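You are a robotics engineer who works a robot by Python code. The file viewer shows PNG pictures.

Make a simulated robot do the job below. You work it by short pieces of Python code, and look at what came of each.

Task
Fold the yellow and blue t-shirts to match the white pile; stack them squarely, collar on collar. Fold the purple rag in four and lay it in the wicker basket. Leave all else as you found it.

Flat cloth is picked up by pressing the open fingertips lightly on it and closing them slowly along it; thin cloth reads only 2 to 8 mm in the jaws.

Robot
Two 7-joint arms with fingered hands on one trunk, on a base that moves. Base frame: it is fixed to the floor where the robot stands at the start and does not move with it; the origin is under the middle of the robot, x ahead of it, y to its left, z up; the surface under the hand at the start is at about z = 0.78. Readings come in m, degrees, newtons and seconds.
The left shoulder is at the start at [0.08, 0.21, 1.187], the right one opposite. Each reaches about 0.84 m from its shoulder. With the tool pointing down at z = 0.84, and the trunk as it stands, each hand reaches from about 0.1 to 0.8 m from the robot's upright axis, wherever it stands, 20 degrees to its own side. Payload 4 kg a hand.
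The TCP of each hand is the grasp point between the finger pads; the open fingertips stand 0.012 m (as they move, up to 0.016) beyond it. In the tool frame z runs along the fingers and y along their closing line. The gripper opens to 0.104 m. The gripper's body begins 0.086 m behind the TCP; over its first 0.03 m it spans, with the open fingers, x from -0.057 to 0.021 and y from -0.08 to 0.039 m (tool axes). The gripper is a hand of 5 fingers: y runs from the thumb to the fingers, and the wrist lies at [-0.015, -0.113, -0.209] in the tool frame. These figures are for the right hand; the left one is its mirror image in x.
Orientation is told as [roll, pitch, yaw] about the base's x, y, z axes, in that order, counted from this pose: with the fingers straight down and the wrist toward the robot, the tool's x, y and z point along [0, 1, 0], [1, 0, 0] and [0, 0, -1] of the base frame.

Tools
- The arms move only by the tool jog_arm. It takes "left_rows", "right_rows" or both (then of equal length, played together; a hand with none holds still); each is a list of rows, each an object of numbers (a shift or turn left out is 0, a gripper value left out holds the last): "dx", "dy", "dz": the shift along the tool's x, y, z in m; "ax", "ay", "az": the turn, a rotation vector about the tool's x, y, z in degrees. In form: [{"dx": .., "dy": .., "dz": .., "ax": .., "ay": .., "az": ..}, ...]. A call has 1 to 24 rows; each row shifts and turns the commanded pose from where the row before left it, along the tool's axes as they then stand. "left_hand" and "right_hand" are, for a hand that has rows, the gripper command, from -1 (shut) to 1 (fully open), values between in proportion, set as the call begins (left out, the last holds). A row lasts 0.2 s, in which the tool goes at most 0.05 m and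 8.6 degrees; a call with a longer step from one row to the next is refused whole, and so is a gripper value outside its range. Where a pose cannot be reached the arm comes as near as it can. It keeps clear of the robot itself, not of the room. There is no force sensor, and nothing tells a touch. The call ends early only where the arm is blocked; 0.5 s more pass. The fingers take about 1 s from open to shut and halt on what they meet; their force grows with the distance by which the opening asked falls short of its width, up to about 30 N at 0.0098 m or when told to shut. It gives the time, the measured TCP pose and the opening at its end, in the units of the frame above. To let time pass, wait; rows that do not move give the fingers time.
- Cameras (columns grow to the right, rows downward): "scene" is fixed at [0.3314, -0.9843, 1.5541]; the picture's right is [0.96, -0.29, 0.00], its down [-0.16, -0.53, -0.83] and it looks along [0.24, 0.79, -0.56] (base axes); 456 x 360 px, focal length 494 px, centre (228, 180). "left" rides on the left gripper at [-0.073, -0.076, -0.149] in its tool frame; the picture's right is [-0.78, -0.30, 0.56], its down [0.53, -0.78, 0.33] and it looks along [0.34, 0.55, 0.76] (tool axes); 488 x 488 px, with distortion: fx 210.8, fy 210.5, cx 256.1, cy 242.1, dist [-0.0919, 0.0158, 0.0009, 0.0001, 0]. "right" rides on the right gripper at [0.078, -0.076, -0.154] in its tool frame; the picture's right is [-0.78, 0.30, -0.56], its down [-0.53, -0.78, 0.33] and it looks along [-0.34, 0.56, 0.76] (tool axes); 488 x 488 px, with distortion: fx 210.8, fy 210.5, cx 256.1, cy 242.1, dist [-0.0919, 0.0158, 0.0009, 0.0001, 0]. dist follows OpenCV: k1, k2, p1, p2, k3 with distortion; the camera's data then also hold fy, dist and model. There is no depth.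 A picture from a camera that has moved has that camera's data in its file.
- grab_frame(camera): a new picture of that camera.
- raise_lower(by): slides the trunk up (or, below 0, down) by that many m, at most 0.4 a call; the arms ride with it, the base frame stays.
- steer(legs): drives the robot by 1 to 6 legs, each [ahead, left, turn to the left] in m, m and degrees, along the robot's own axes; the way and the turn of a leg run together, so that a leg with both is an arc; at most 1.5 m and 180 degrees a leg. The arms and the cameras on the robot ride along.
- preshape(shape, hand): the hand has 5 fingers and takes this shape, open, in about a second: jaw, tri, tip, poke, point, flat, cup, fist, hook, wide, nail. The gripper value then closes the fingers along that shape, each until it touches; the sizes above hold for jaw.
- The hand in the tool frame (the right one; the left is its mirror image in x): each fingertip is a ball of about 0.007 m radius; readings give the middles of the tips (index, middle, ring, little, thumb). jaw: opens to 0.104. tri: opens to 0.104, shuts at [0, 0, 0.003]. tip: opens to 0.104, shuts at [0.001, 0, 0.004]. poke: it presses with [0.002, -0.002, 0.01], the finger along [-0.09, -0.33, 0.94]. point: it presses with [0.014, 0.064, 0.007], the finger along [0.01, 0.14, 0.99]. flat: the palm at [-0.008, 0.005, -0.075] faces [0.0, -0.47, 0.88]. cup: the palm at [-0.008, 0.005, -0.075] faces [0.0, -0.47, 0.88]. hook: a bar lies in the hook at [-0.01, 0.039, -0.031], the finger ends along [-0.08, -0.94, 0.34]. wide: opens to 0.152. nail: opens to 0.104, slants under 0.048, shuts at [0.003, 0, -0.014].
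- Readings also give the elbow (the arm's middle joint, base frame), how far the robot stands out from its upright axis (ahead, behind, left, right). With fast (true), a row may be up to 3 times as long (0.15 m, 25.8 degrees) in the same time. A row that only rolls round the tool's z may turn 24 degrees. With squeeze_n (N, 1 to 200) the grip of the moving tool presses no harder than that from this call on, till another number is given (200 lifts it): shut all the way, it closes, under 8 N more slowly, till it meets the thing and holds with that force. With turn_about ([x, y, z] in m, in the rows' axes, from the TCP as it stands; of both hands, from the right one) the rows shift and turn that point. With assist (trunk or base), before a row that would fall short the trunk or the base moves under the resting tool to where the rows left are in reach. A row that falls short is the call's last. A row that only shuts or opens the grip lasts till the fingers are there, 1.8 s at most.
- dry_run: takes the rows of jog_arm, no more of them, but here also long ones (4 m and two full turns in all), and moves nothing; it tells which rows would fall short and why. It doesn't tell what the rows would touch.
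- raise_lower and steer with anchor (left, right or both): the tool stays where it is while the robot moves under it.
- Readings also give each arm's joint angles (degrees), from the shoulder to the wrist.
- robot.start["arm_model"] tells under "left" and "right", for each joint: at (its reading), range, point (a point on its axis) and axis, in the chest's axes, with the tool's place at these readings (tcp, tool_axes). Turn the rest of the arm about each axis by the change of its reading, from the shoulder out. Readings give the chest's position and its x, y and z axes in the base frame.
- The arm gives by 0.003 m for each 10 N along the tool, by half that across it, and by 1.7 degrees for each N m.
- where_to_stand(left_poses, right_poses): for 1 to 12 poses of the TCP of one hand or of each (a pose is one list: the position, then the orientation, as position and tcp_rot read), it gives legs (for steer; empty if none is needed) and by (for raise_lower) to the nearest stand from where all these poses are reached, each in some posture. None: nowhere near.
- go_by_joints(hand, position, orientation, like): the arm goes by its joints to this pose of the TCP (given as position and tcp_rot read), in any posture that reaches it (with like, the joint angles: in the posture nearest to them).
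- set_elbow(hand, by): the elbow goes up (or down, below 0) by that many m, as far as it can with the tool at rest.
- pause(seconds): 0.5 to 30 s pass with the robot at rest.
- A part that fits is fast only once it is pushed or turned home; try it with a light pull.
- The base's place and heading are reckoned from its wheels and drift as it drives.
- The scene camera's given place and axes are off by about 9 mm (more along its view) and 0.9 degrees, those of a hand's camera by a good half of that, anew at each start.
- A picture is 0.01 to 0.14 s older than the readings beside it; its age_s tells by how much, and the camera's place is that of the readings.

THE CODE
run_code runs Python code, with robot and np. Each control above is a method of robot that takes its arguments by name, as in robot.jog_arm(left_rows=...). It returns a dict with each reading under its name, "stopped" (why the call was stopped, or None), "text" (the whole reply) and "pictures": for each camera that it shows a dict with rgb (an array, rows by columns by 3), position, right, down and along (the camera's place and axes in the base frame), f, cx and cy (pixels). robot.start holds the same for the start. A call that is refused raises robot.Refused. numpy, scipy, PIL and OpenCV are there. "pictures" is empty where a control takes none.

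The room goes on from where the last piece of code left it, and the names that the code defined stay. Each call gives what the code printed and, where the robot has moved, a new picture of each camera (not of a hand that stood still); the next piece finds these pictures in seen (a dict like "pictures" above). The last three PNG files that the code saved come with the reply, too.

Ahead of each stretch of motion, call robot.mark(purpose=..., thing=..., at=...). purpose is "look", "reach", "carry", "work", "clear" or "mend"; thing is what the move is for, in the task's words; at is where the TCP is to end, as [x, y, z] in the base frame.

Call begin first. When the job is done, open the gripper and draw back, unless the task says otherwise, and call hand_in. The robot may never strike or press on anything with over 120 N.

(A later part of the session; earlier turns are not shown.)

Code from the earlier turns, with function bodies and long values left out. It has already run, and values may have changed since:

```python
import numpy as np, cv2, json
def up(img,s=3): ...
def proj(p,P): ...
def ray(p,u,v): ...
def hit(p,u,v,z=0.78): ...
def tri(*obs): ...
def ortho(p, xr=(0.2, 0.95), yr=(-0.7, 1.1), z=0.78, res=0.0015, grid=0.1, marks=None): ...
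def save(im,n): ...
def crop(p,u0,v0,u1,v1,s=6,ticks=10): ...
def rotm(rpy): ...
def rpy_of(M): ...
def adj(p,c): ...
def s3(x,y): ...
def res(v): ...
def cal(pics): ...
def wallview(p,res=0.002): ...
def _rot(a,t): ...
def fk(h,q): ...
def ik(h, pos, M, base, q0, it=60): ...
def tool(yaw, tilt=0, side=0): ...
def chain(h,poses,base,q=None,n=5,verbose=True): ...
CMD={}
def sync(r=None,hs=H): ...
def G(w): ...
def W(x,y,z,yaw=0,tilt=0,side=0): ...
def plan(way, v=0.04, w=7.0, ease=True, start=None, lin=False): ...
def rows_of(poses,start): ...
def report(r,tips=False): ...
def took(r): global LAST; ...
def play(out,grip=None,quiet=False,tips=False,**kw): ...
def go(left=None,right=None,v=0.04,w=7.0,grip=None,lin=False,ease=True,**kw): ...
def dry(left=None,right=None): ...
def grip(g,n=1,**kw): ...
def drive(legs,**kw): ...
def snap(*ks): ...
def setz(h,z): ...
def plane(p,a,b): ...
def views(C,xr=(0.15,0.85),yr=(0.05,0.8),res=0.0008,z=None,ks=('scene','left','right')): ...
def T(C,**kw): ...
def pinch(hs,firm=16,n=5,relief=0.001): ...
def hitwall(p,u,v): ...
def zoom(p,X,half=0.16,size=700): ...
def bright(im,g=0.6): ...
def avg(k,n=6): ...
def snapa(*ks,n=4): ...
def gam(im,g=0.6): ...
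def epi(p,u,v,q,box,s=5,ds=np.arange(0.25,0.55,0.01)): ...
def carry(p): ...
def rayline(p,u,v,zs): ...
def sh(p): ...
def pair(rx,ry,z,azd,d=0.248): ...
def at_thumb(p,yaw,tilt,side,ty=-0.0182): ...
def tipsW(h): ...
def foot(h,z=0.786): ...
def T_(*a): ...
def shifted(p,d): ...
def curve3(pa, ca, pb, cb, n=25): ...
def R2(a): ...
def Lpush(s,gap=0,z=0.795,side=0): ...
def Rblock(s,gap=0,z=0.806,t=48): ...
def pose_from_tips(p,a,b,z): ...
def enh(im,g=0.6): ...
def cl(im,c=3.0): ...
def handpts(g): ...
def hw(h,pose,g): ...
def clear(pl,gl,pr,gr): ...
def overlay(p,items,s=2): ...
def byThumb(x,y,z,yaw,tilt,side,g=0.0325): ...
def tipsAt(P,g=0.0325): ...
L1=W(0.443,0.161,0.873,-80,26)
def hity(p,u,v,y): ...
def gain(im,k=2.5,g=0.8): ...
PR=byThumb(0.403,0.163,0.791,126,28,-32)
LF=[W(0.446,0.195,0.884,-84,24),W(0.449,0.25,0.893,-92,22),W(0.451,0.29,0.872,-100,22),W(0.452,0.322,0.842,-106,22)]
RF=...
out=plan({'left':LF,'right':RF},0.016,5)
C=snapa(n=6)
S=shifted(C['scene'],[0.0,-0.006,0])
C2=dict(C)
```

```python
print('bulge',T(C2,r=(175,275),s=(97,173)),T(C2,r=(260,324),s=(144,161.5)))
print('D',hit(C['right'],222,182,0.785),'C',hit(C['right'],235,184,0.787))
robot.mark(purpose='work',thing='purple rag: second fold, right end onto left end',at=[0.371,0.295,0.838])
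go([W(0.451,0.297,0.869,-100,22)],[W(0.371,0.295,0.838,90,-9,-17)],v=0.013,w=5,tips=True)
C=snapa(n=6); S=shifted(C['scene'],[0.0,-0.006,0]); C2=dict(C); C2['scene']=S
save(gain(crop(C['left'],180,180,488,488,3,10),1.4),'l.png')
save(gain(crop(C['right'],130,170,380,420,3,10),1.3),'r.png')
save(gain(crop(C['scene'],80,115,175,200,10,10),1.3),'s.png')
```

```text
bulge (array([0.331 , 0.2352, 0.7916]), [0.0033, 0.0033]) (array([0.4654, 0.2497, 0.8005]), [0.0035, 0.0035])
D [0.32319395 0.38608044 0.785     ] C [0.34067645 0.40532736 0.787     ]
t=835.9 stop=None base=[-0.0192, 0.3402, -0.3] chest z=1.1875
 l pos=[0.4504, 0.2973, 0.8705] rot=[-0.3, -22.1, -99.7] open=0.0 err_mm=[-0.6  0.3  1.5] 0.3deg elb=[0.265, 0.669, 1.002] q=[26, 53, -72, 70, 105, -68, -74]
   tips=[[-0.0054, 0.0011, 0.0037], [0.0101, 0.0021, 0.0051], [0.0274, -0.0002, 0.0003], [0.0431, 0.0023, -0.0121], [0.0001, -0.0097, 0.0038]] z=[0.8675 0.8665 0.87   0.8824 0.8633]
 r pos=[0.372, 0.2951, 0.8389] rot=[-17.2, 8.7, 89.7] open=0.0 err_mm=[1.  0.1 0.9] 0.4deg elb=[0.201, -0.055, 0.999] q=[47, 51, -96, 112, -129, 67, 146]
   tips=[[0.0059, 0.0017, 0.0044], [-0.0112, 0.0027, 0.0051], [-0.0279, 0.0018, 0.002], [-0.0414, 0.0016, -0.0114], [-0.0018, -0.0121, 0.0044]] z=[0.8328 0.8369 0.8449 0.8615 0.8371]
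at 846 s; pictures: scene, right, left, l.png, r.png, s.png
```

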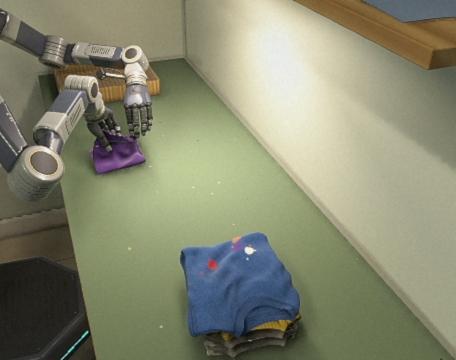

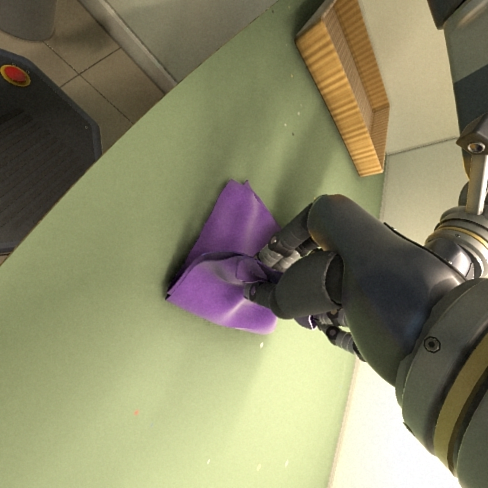

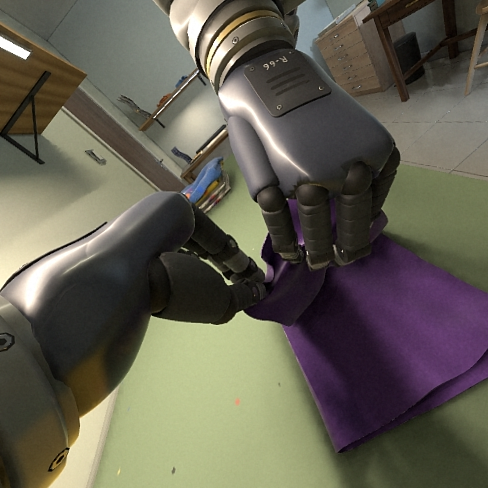

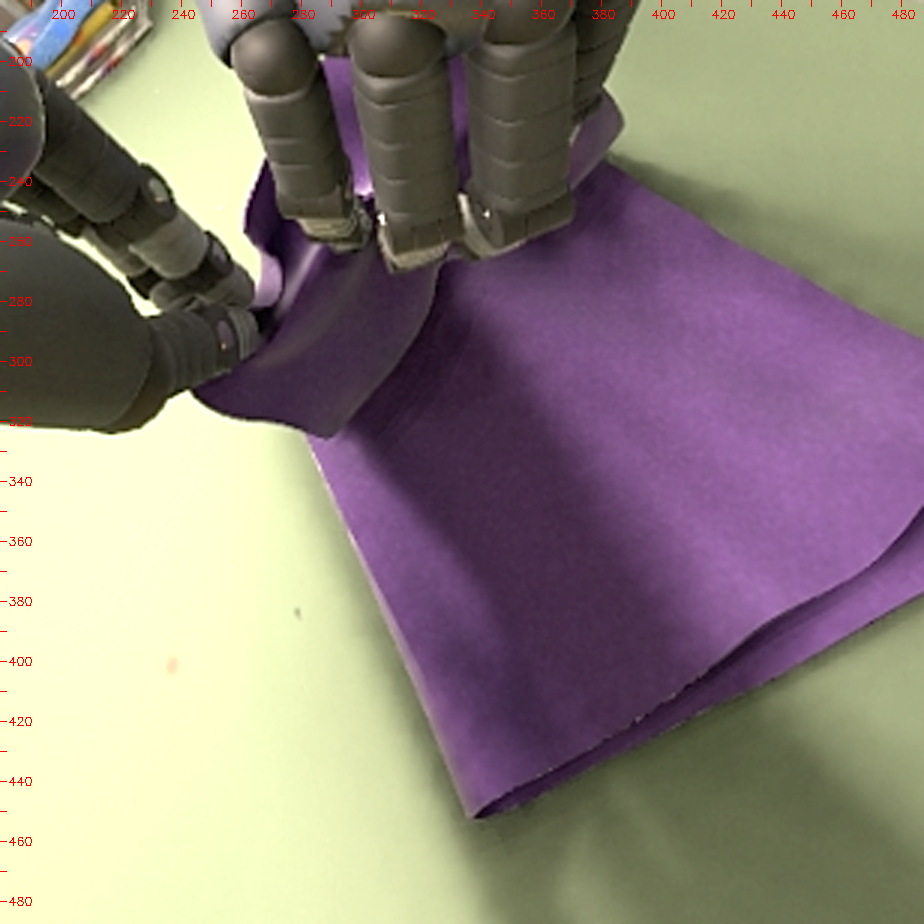

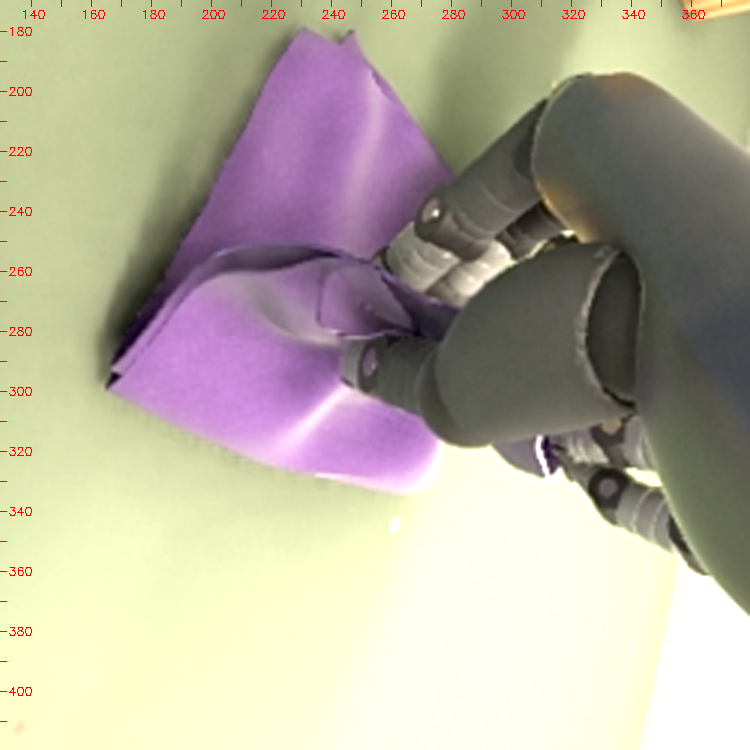

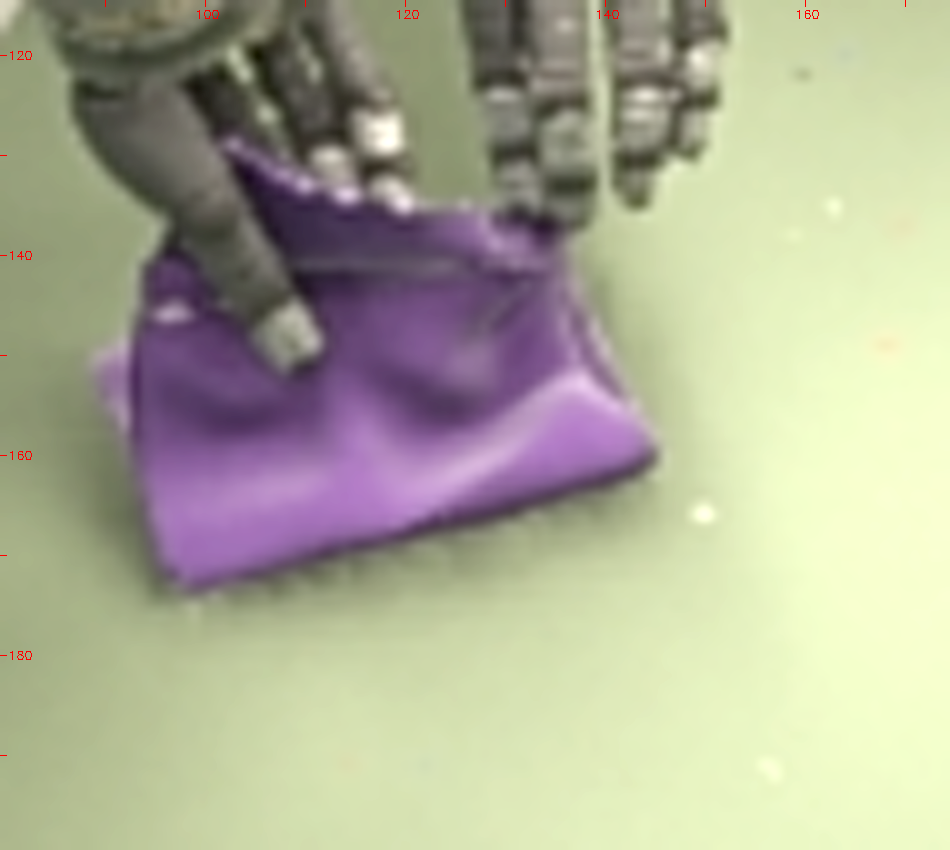

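```python
print('crease',T(C2,r=(165,299),s=(97.5,173)),T(C2,r=(270,332),s=(145,161)))
print('D',hit(C['right'],231,179,0.785),'C',hit(C['right'],246,180,0.787),'closed end',hit(C['left'],337,452,0.79))
robot.mark(purpose='work',thing='purple rag: second fold, right end onto left end',at=[0.373,0.338,0.83])
go([W(0.452,0.325,0.863,-105,22),W(0.453,0.347,0.848,-108,22)],[W(0.372,0.322,0.837,90,-14,-14),W(0.372,0.338,0.829,90,-17,-11)],v=0.012,w=5,tips=True)
C=snapa(n=6); S=shifted(C['scene'],[0.0,-0.006,0]); C2=dict(C); C2['scene']=S
save(gain(crop(C['left'],180,180,488,488,3,10),1.4),'l.png')
save(gain(crop(C['right'],130,170,380,420,3,10),1.3),'r.png')
save(gain(crop(C['scene'],80,115,175,200,10,10),1.3),'s.png')
```

```text
crease (array([0.3327, 0.2425, 0.7862]), [0.0033, 0.0033]) (array([0.4714, 0.2663, 0.7928]), [0.005, 0.005])
D [0.3242185  0.38806649 0.785     ] C [0.33966598 0.40324953 0.787     ] closed end [0.46510084 0.4042067  0.79      ]
t=848.1 stop=None base=[-0.0192, 0.3402, -0.3] chest z=1.1867
 l pos=[0.4514, 0.3475, 0.8498] rot=[0.0, -22.1, -107.9] open=0.0 err_mm=[-1.6  0.5  1.8] 0.1deg elb=[0.264, 0.676, 1.005] q=[28, 54, -71, 61, 109, -79, -87]
   tips=[[-0.0054, 0.0011, 0.0037], [0.0101, 0.0021, 0.0051], [0.0274, -0.0002, 0.0003], [0.0431, 0.0023, -0.0121], [-0.0001, -0.009, 0.0036]] z=[0.8468 0.8459 0.8494 0.8619 0.8431]
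 r pos=[0.3736, 0.3386, 0.8296] rot=[-11.4, 17.1, 89.9] open=0.0 err_mm=[1.6 0.6 0.6] 0.4deg elb=[0.267, 0.005, 1.01] q=[26, 54, -88, 101, -128, 76, 157]
   tips=[[0.0059, 0.0017, 0.0044], [-0.0112, 0.0027, 0.0051], [-0.0284, 0.0019, 0.0016], [-0.0424, 0.0028, -0.012], [-0.0018, -0.0121, 0.0044]] z=[0.8239 0.8261 0.8329 0.848  0.8294]
at 860 s; pictures: scene, right, left, l.png, r.png, s.png
```

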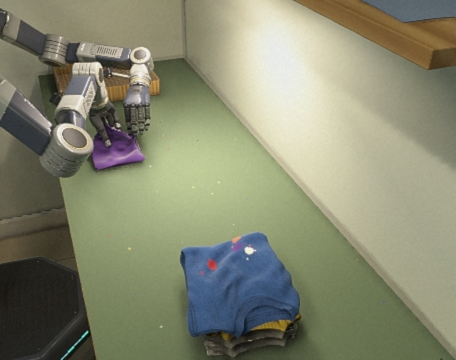

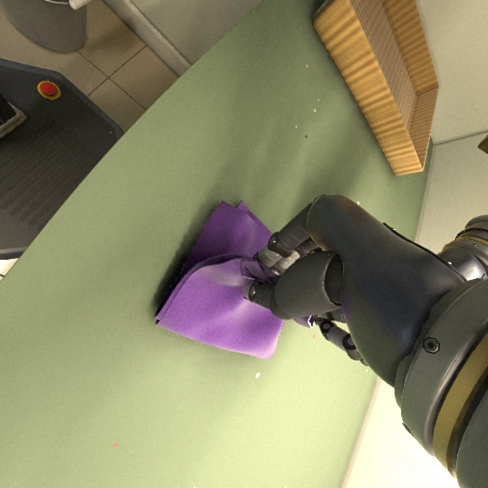

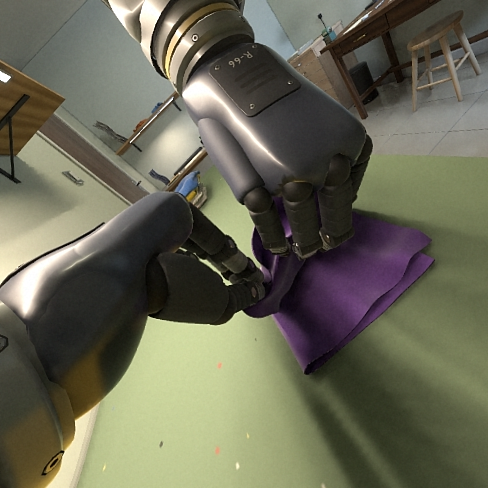

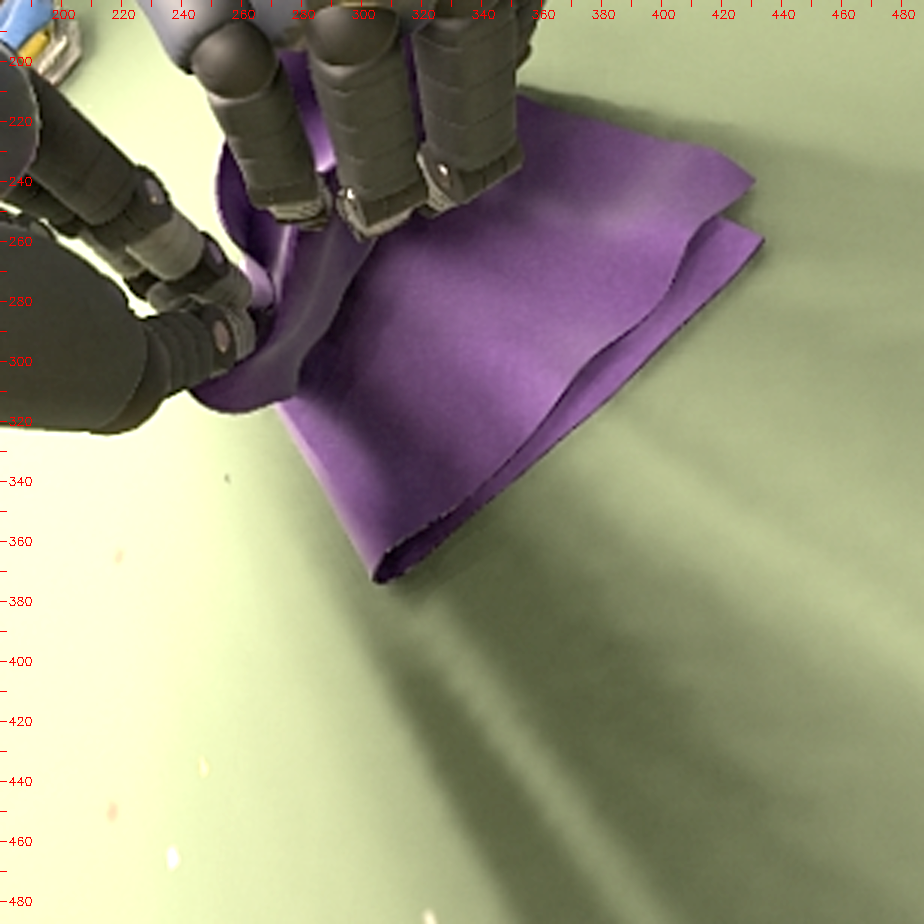

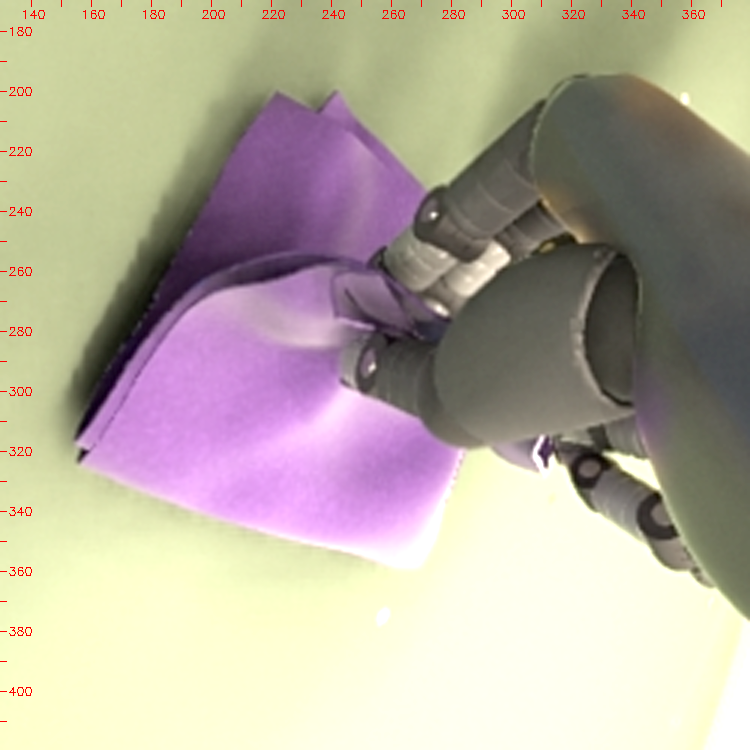

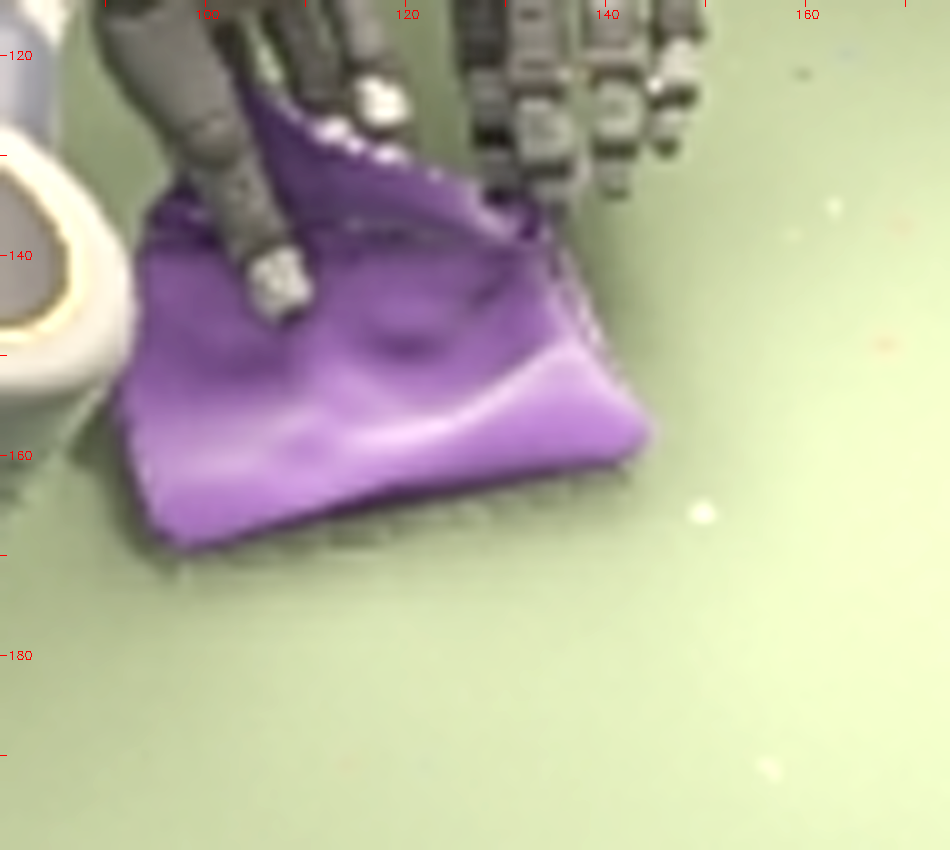

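```python
print('D',T(C,r=(222,200),l=(430,240)),'C',T(C,r=(242,200),l=(434,259)))
print('closed end',hit(C['left'],305,373,0.79),hit(C['left'],305,373,0.785))
print('crease near',hit(C['right'],156,323,0.786),hit(C['right'],156,323,0.792),T(C2,r=(156,323),s=(97,169)))
print('crease far',hit(C['right'],268,359,0.79),hit(C['right'],268,359,0.80),T(C2,r=(268,359),s=(144,159)))
save(gain(crop(C['right'],220,235,330,335,8,10),1.8),'r.png')
save(gain(crop(C['left'],230,180,360,330,6,10),2.2),'l.png')
save(ortho(C['right'],(0.28,0.50),(0.2,0.45),0.786,0.0003,0.02),'o.png')
```

```text
D (array([0.3217, 0.3908, 0.7854]), [0.0021, 0.0021]) C (array([0.3375, 0.4054, 0.7892]), [0.0028, 0.0028])
closed end [0.4659839  0.40498245 0.79      ] [0.46763458 0.40241852 0.785     ]
crease near [0.3387886  0.25984533 0.786     ] [0.33661449 0.26114552 0.792     ] (array([0.3337, 0.2599, 0.7887]), [0.0039, 0.0039])
crease far [0.48054376 0.27515822 0.79      ] [0.46939991 0.27656658 0.8       ] (array([0.4701, 0.2746, 0.7939]), [0.0043, 0.0043])
at 860 s; pictures: r.png, l.png, o.png
```

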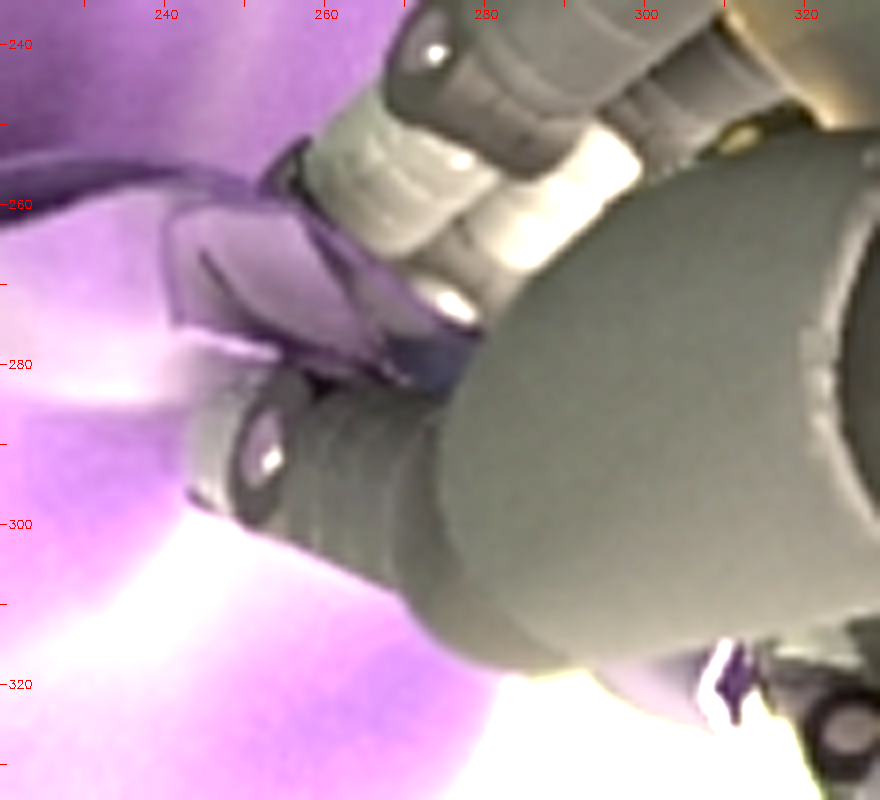

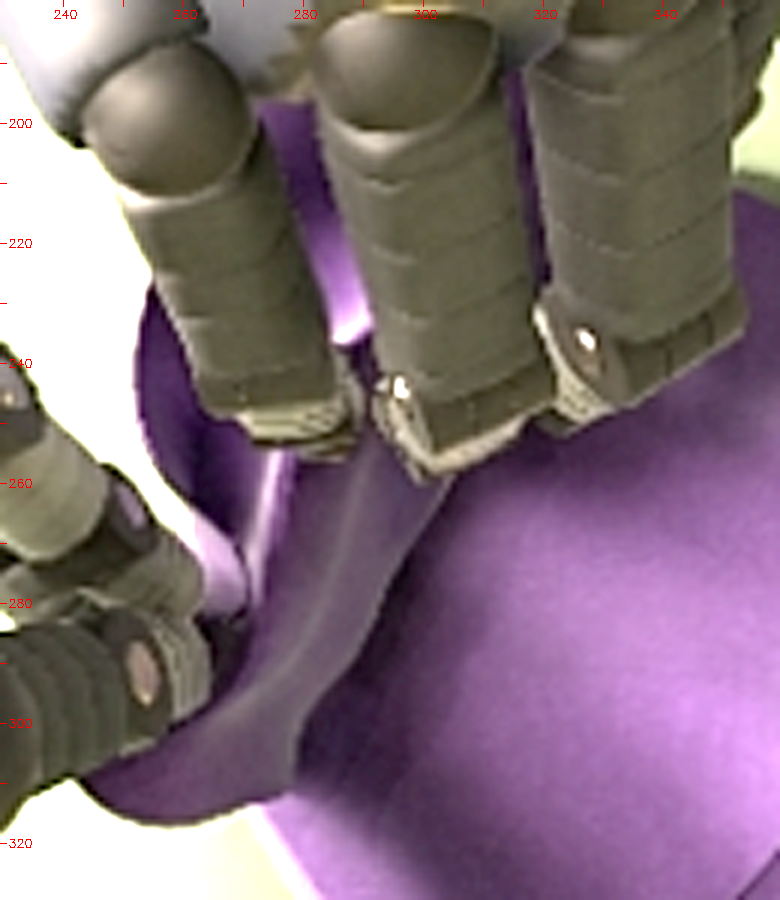

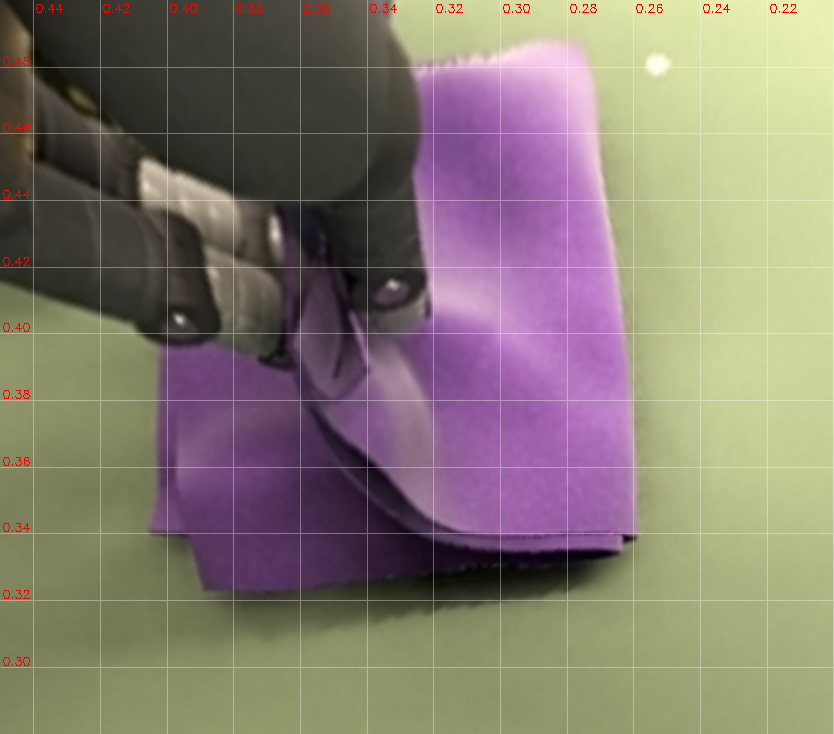

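```python
LF=[W(0.453,0.359,0.83,-110,22),W(0.453,0.37,0.81,-112,22)]
RF=[W(0.374,0.343,0.817,90,-18,-11),W(0.374,0.348,0.806,90,-18,-11)]
print([clear(a,0.006,b,0.0075)[0] for a,b in zip(LF,RF)],[float(np.linalg.norm(a[0]-b[0]).round(3)) for a,b in zip(LF,RF)])
LS=[W(0.455,0.385,0.806,-110,15),W(0.46,0.42,0.806,-105,10),W(0.462,0.44,0.835,-100,8)]
RS=[W(0.37,0.372,0.803,90,-6,-8),W(0.355,0.415,0.803,90,0,-4),W(0.35,0.43,0.83,90,0,-2)]
print([clear(a,0.015,b,0.02)[0] for a,b in zip(LS,RS)])
dry(LF+LS,RF+RS)
robot.mark(purpose='work',thing='purple rag: second fold, lay the end down',at=[0.374,0.348,0.806])
go(LF,RF,v=0.011,w=5,tips=True)
C=snapa(n=6); S=shifted(C['scene'],[0.0,-0.006,0]); C2=dict(C); C2['scene']=S
save(gain(crop(C['left'],200,180,460,400,3,10),1.6),'l.png')
save(gain(crop(C['right'],130,190,350,410,4,10),1.3),'r.png')
save(gain(crop(C['scene'],80,115,175,200,10,10),1.3),'s.png')
```

```text
[0.014, 0.011] [0.082, 0.082]
[0.016, 0.028, 0.031]
every row is in reach
left fingertips at the last pose, as now bent (base frame): [[0.456, 0.439, 0.833], [0.471, 0.436, 0.832], [0.488, 0.435, 0.837], [0.504, 0.432, 0.849], [0.463, 0.448, 0.831]]
right fingertips at the last pose, as now bent (base frame): [[0.345, 0.432, 0.826], [0.362, 0.432, 0.825], [0.38, 0.431, 0.829], [0.392, 0.431, 0.844], [0.352, 0.418, 0.826]]
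t=866.8 stop=None base=[-0.0192, 0.3402, -0.3] chest z=1.1867
 l pos=[0.4519, 0.3701, 0.8123] rot=[0.1, -22.2, -112.0] open=0.0 err_mm=[-1.1  0.1  2.3] 0.2deg elb=[0.264, 0.668, 1.0] q=[26, 53, -70, 52, 109, -84, -97]
   tips=[[-0.0046, 0.0031, 0.0041], [0.0106, 0.002, 0.0053], [0.0274, -0.0002, 0.0003], [0.0431, 0.0023, -0.0121], [0.0002, -0.0078, 0.0041]] z=[0.8097 0.8082 0.812  0.8244 0.8056]
 r pos=[0.3752, 0.3487, 0.8057] rot=[-11.0, 17.8, 89.7] open=0.0 err_mm=[ 1.2  0.7 -0.3] 0.4deg elb=[0.267, 0.017, 1.003] q=[23, 52, -89, 97, -130, 73, 157]
   tips=[[0.0059, 0.0017, 0.0044], [-0.0112, 0.0027, 0.0051], [-0.0284, 0.0028, 0.0024], [-0.0421, 0.0008, -0.0122], [-0.0018, -0.0121, 0.0044]] z=[0.8    0.8021 0.8078 0.8245 0.8056]
at 868 s; pictures: scene, right, left, l.png, r.png, s.png
```

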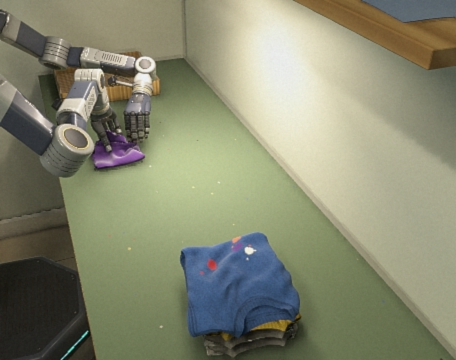

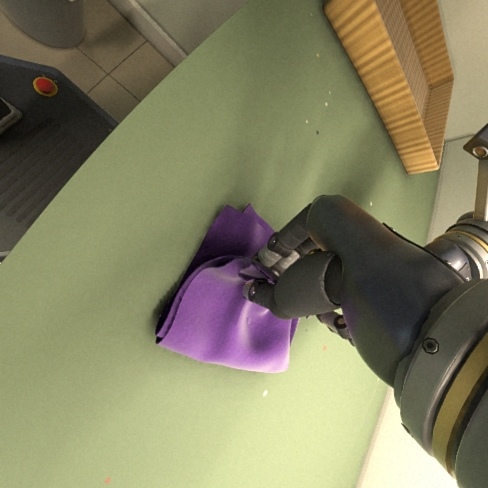

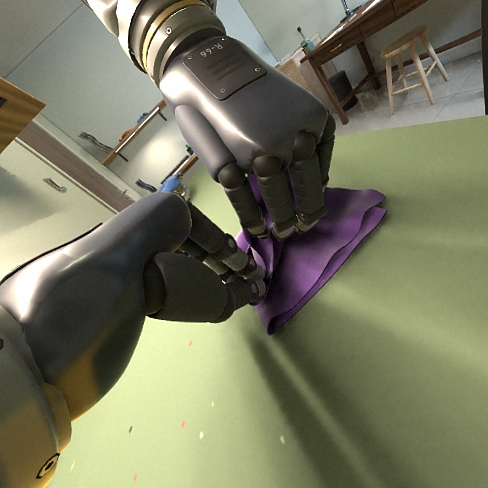

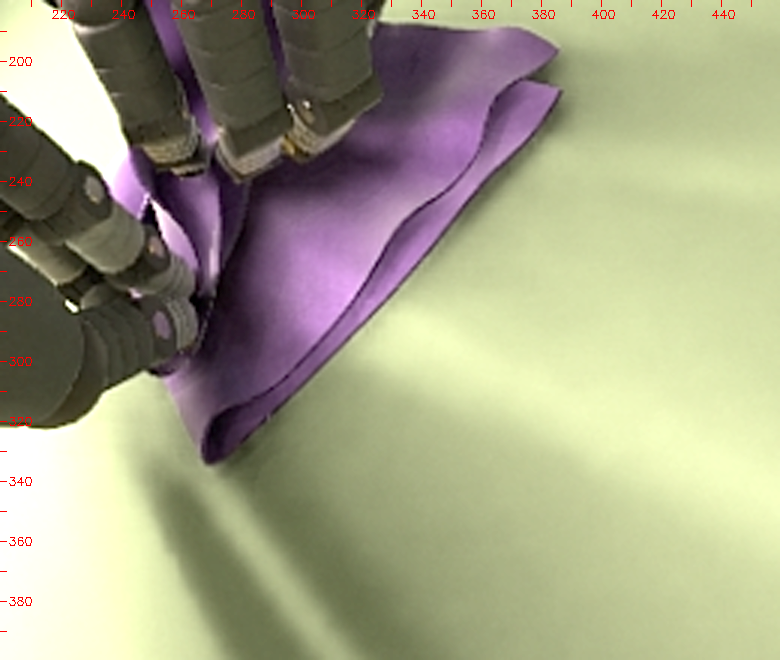

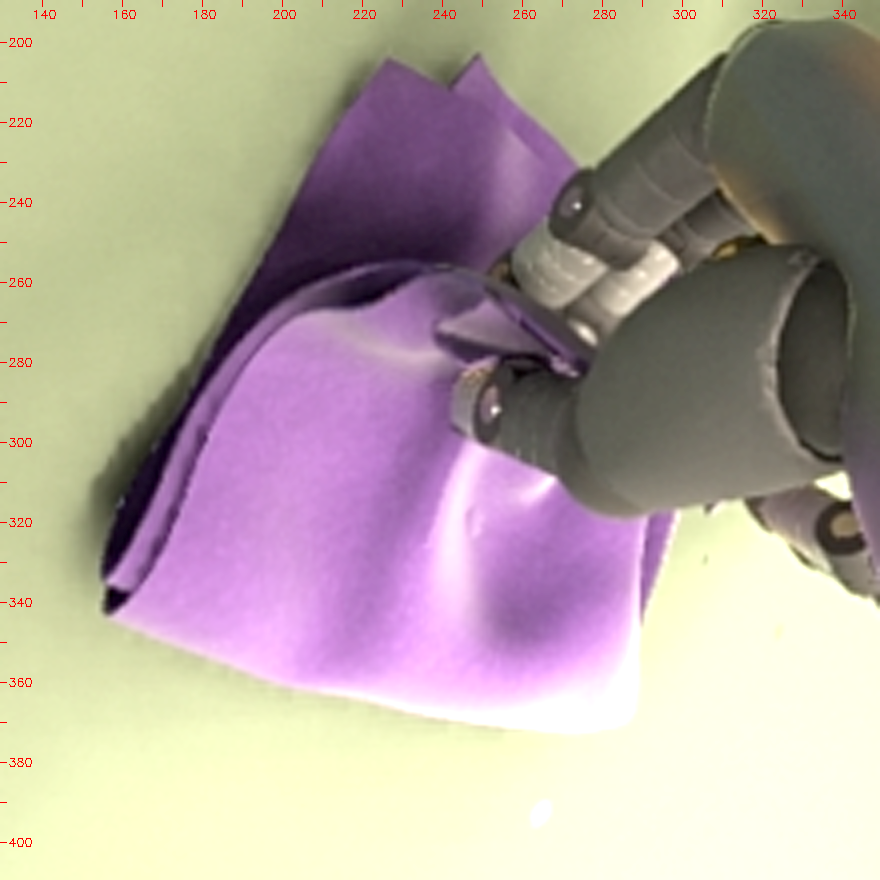

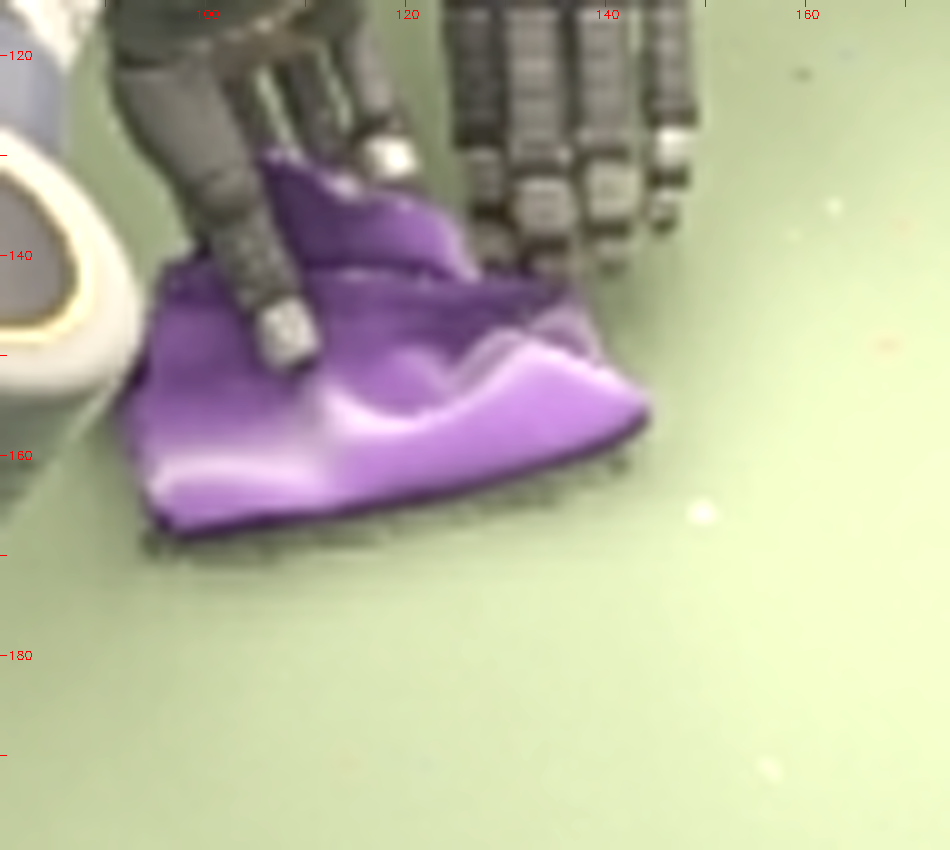

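```python
LS=[W(0.455,0.384,0.808,-110,17),W(0.459,0.42,0.807,-106,10)]
RS=[W(0.372,0.368,0.805,90,-10,-9),W(0.36,0.412,0.804,90,-3,-5)]
print([clear(a,0.015,b,0.025)[0] for a,b in zip(LS,RS)])
robot.mark(purpose='work',thing='purple rag: let go and brush the end flat',at=[0.36,0.412,0.804])
play({'left':[CMD['left']],'right':[CMD['right']]},{'left':0.016,'right':0.036},quiet=True)
go(LS,RS,v=[0.007,0.009],w=4,tips=True)
C=snapa(n=6); S=shifted(C['scene'],[0.0,-0.006,0]); C2=dict(C); C2['scene']=S
save(gain(crop(C['left'],200,130,420,350,4,10),1.6),'l.png')
save(gain(crop(C['right'],110,220,330,440,4,10),1.2),'r.png')
save(gain(crop(C['scene'],80,115,175,200,10,10),1.2),'s.png')
```

```text
[0.017, 0.025]
t=872.8 stop=None base=[-0.0192, 0.3402, -0.3] chest z=1.1866
 l pos=[0.458, 0.4202, 0.8087] rot=[-0.2, -10.0, -105.9] open=0.0148 err_mm=[-1.   0.2  1.7] 0.2deg elb=[0.249, 0.704, 1.01] q=[35, 55, -76, 64, 100, -79, -87]
   tips=[[-0.0062, 0.0157, 0.0038], [0.0112, 0.0145, 0.0042], [0.0277, 0.0148, -0.0006], [0.0434, 0.0172, -0.0126], [0.0002, -0.016, 0.0029]] z=[0.8077 0.807  0.8118 0.8239 0.8031]
 r pos=[0.3606, 0.4118, 0.804] rot=[-5.0, 3.0, 89.8] open=0.0366 err_mm=[ 0.6 -0.2  0. ] 0.2deg elb=[0.251, 0.03, 0.979] q=[22, 47, -86, 93, -124, 62, 153]
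   tips=[[0.006, 0.0252, 0.0044], [-0.0109, 0.0245, 0.0036], [-0.0264, 0.026, 0.0], [-0.0434, 0.0281, -0.0118], [0.0002, -0.0257, 0.0026]] z=[0.7978 0.8001 0.8049 0.818  0.8027]
at 873 s; pictures: scene, right, left, l.png, r.png, s.png
```

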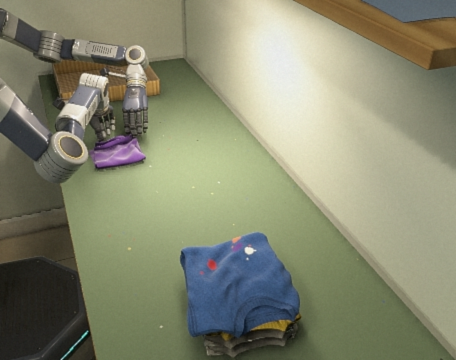

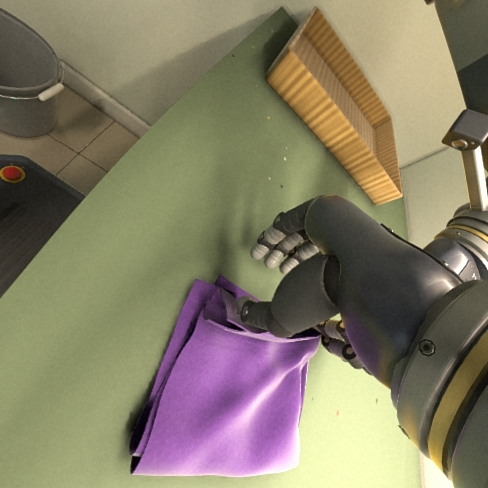

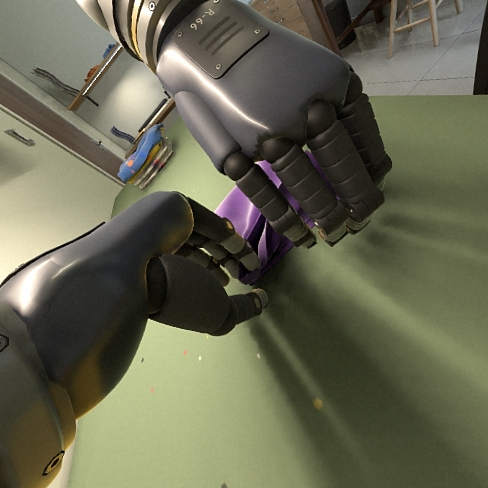

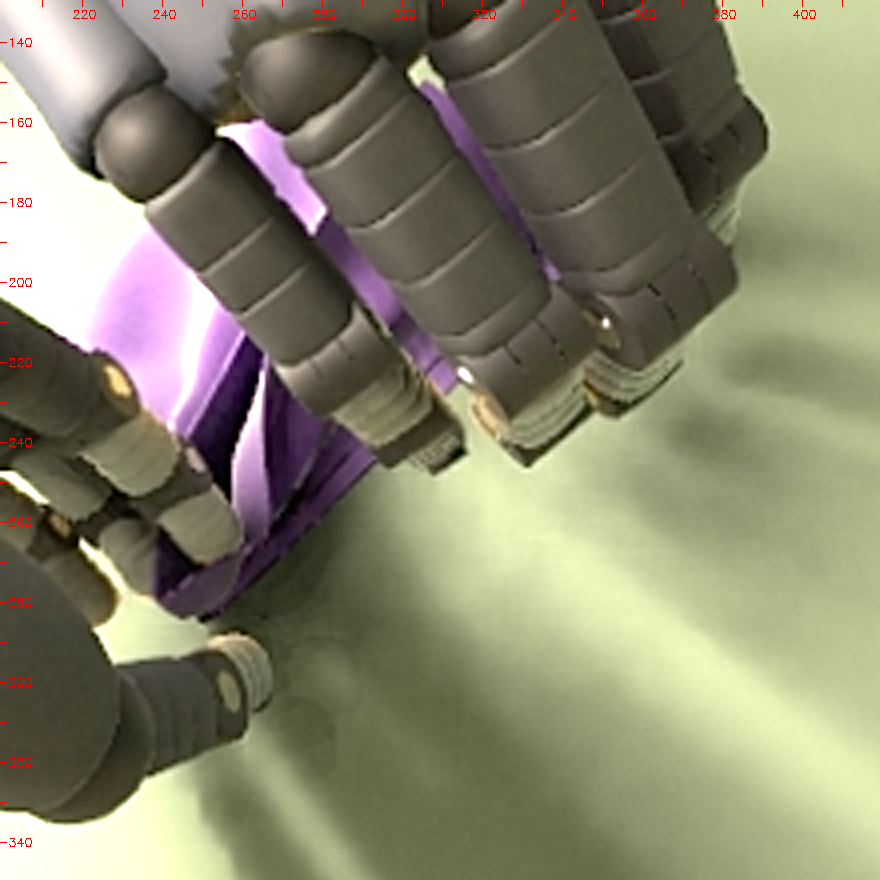

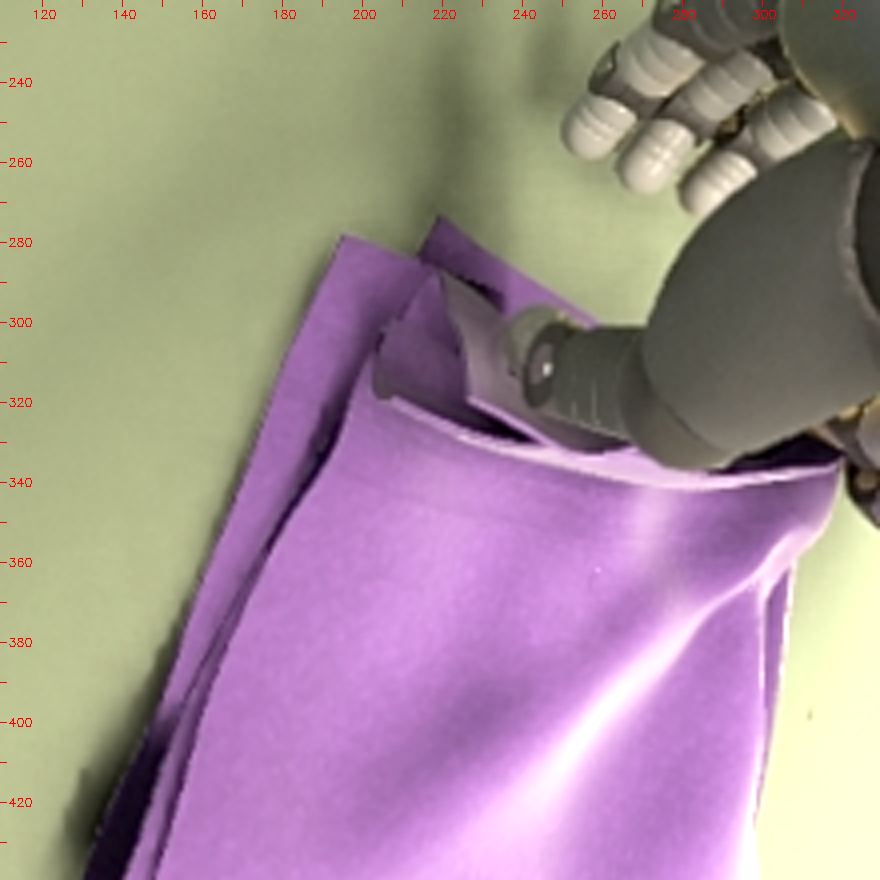

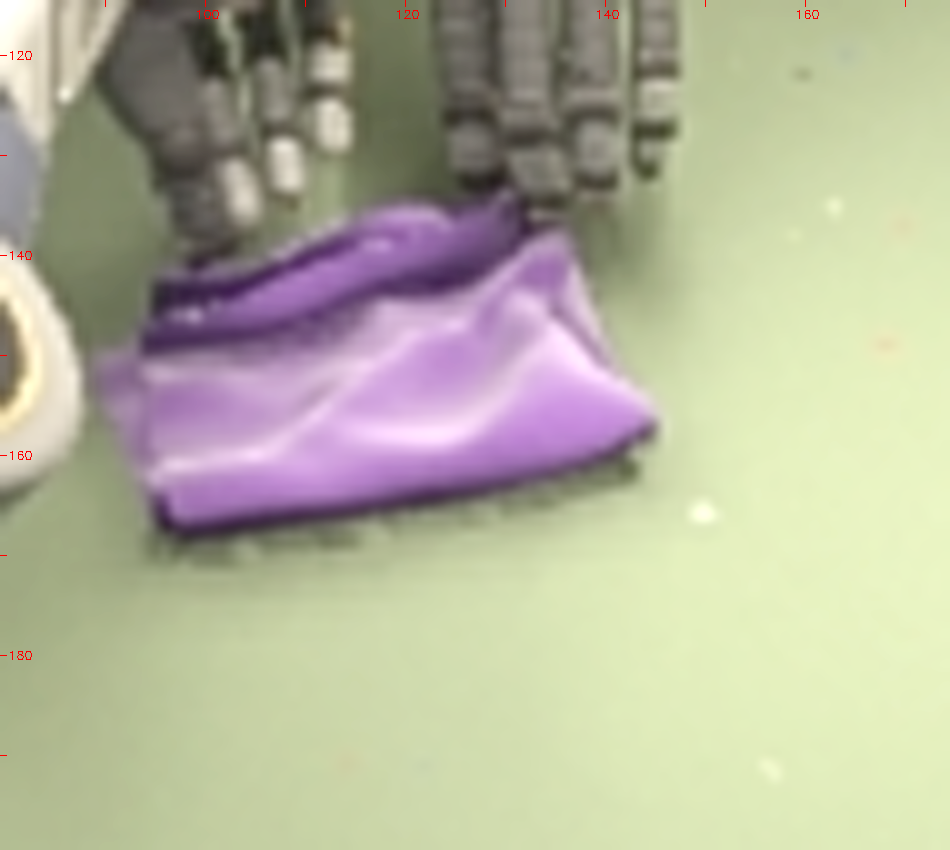

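```python
C=snapa(n=10); S=shifted(C['scene'],[0.0,-0.009,0]); C2=dict(C); C2['scene']=S
save(cl(crop(C['right'],180,260,330,380,6,10),2),'r.png')
save(cl(crop(C['scene'],85,125,150,172,15,10),1.5),'s.png')
save(ortho(C['right'],(0.30,0.50),(0.24,0.44),0.79,0.00025,0.02),'o.png')
tR=tipsW('right'); print(tR.round(3)); print(proj(S,tR).round(1))
```

```text
[[0.355 0.437 0.798]
 [0.372 0.436 0.8  ]
 [0.387 0.438 0.805]
 [0.403 0.441 0.818]
 [0.361 0.386 0.803]]
[[100.3 135.4]
 [105.6 134.2]
 [110.3 132. ]
 [114.8 127.4]
 [103.3 141.5]]
at 873 s; pictures: r.png, s.png, o.png
```

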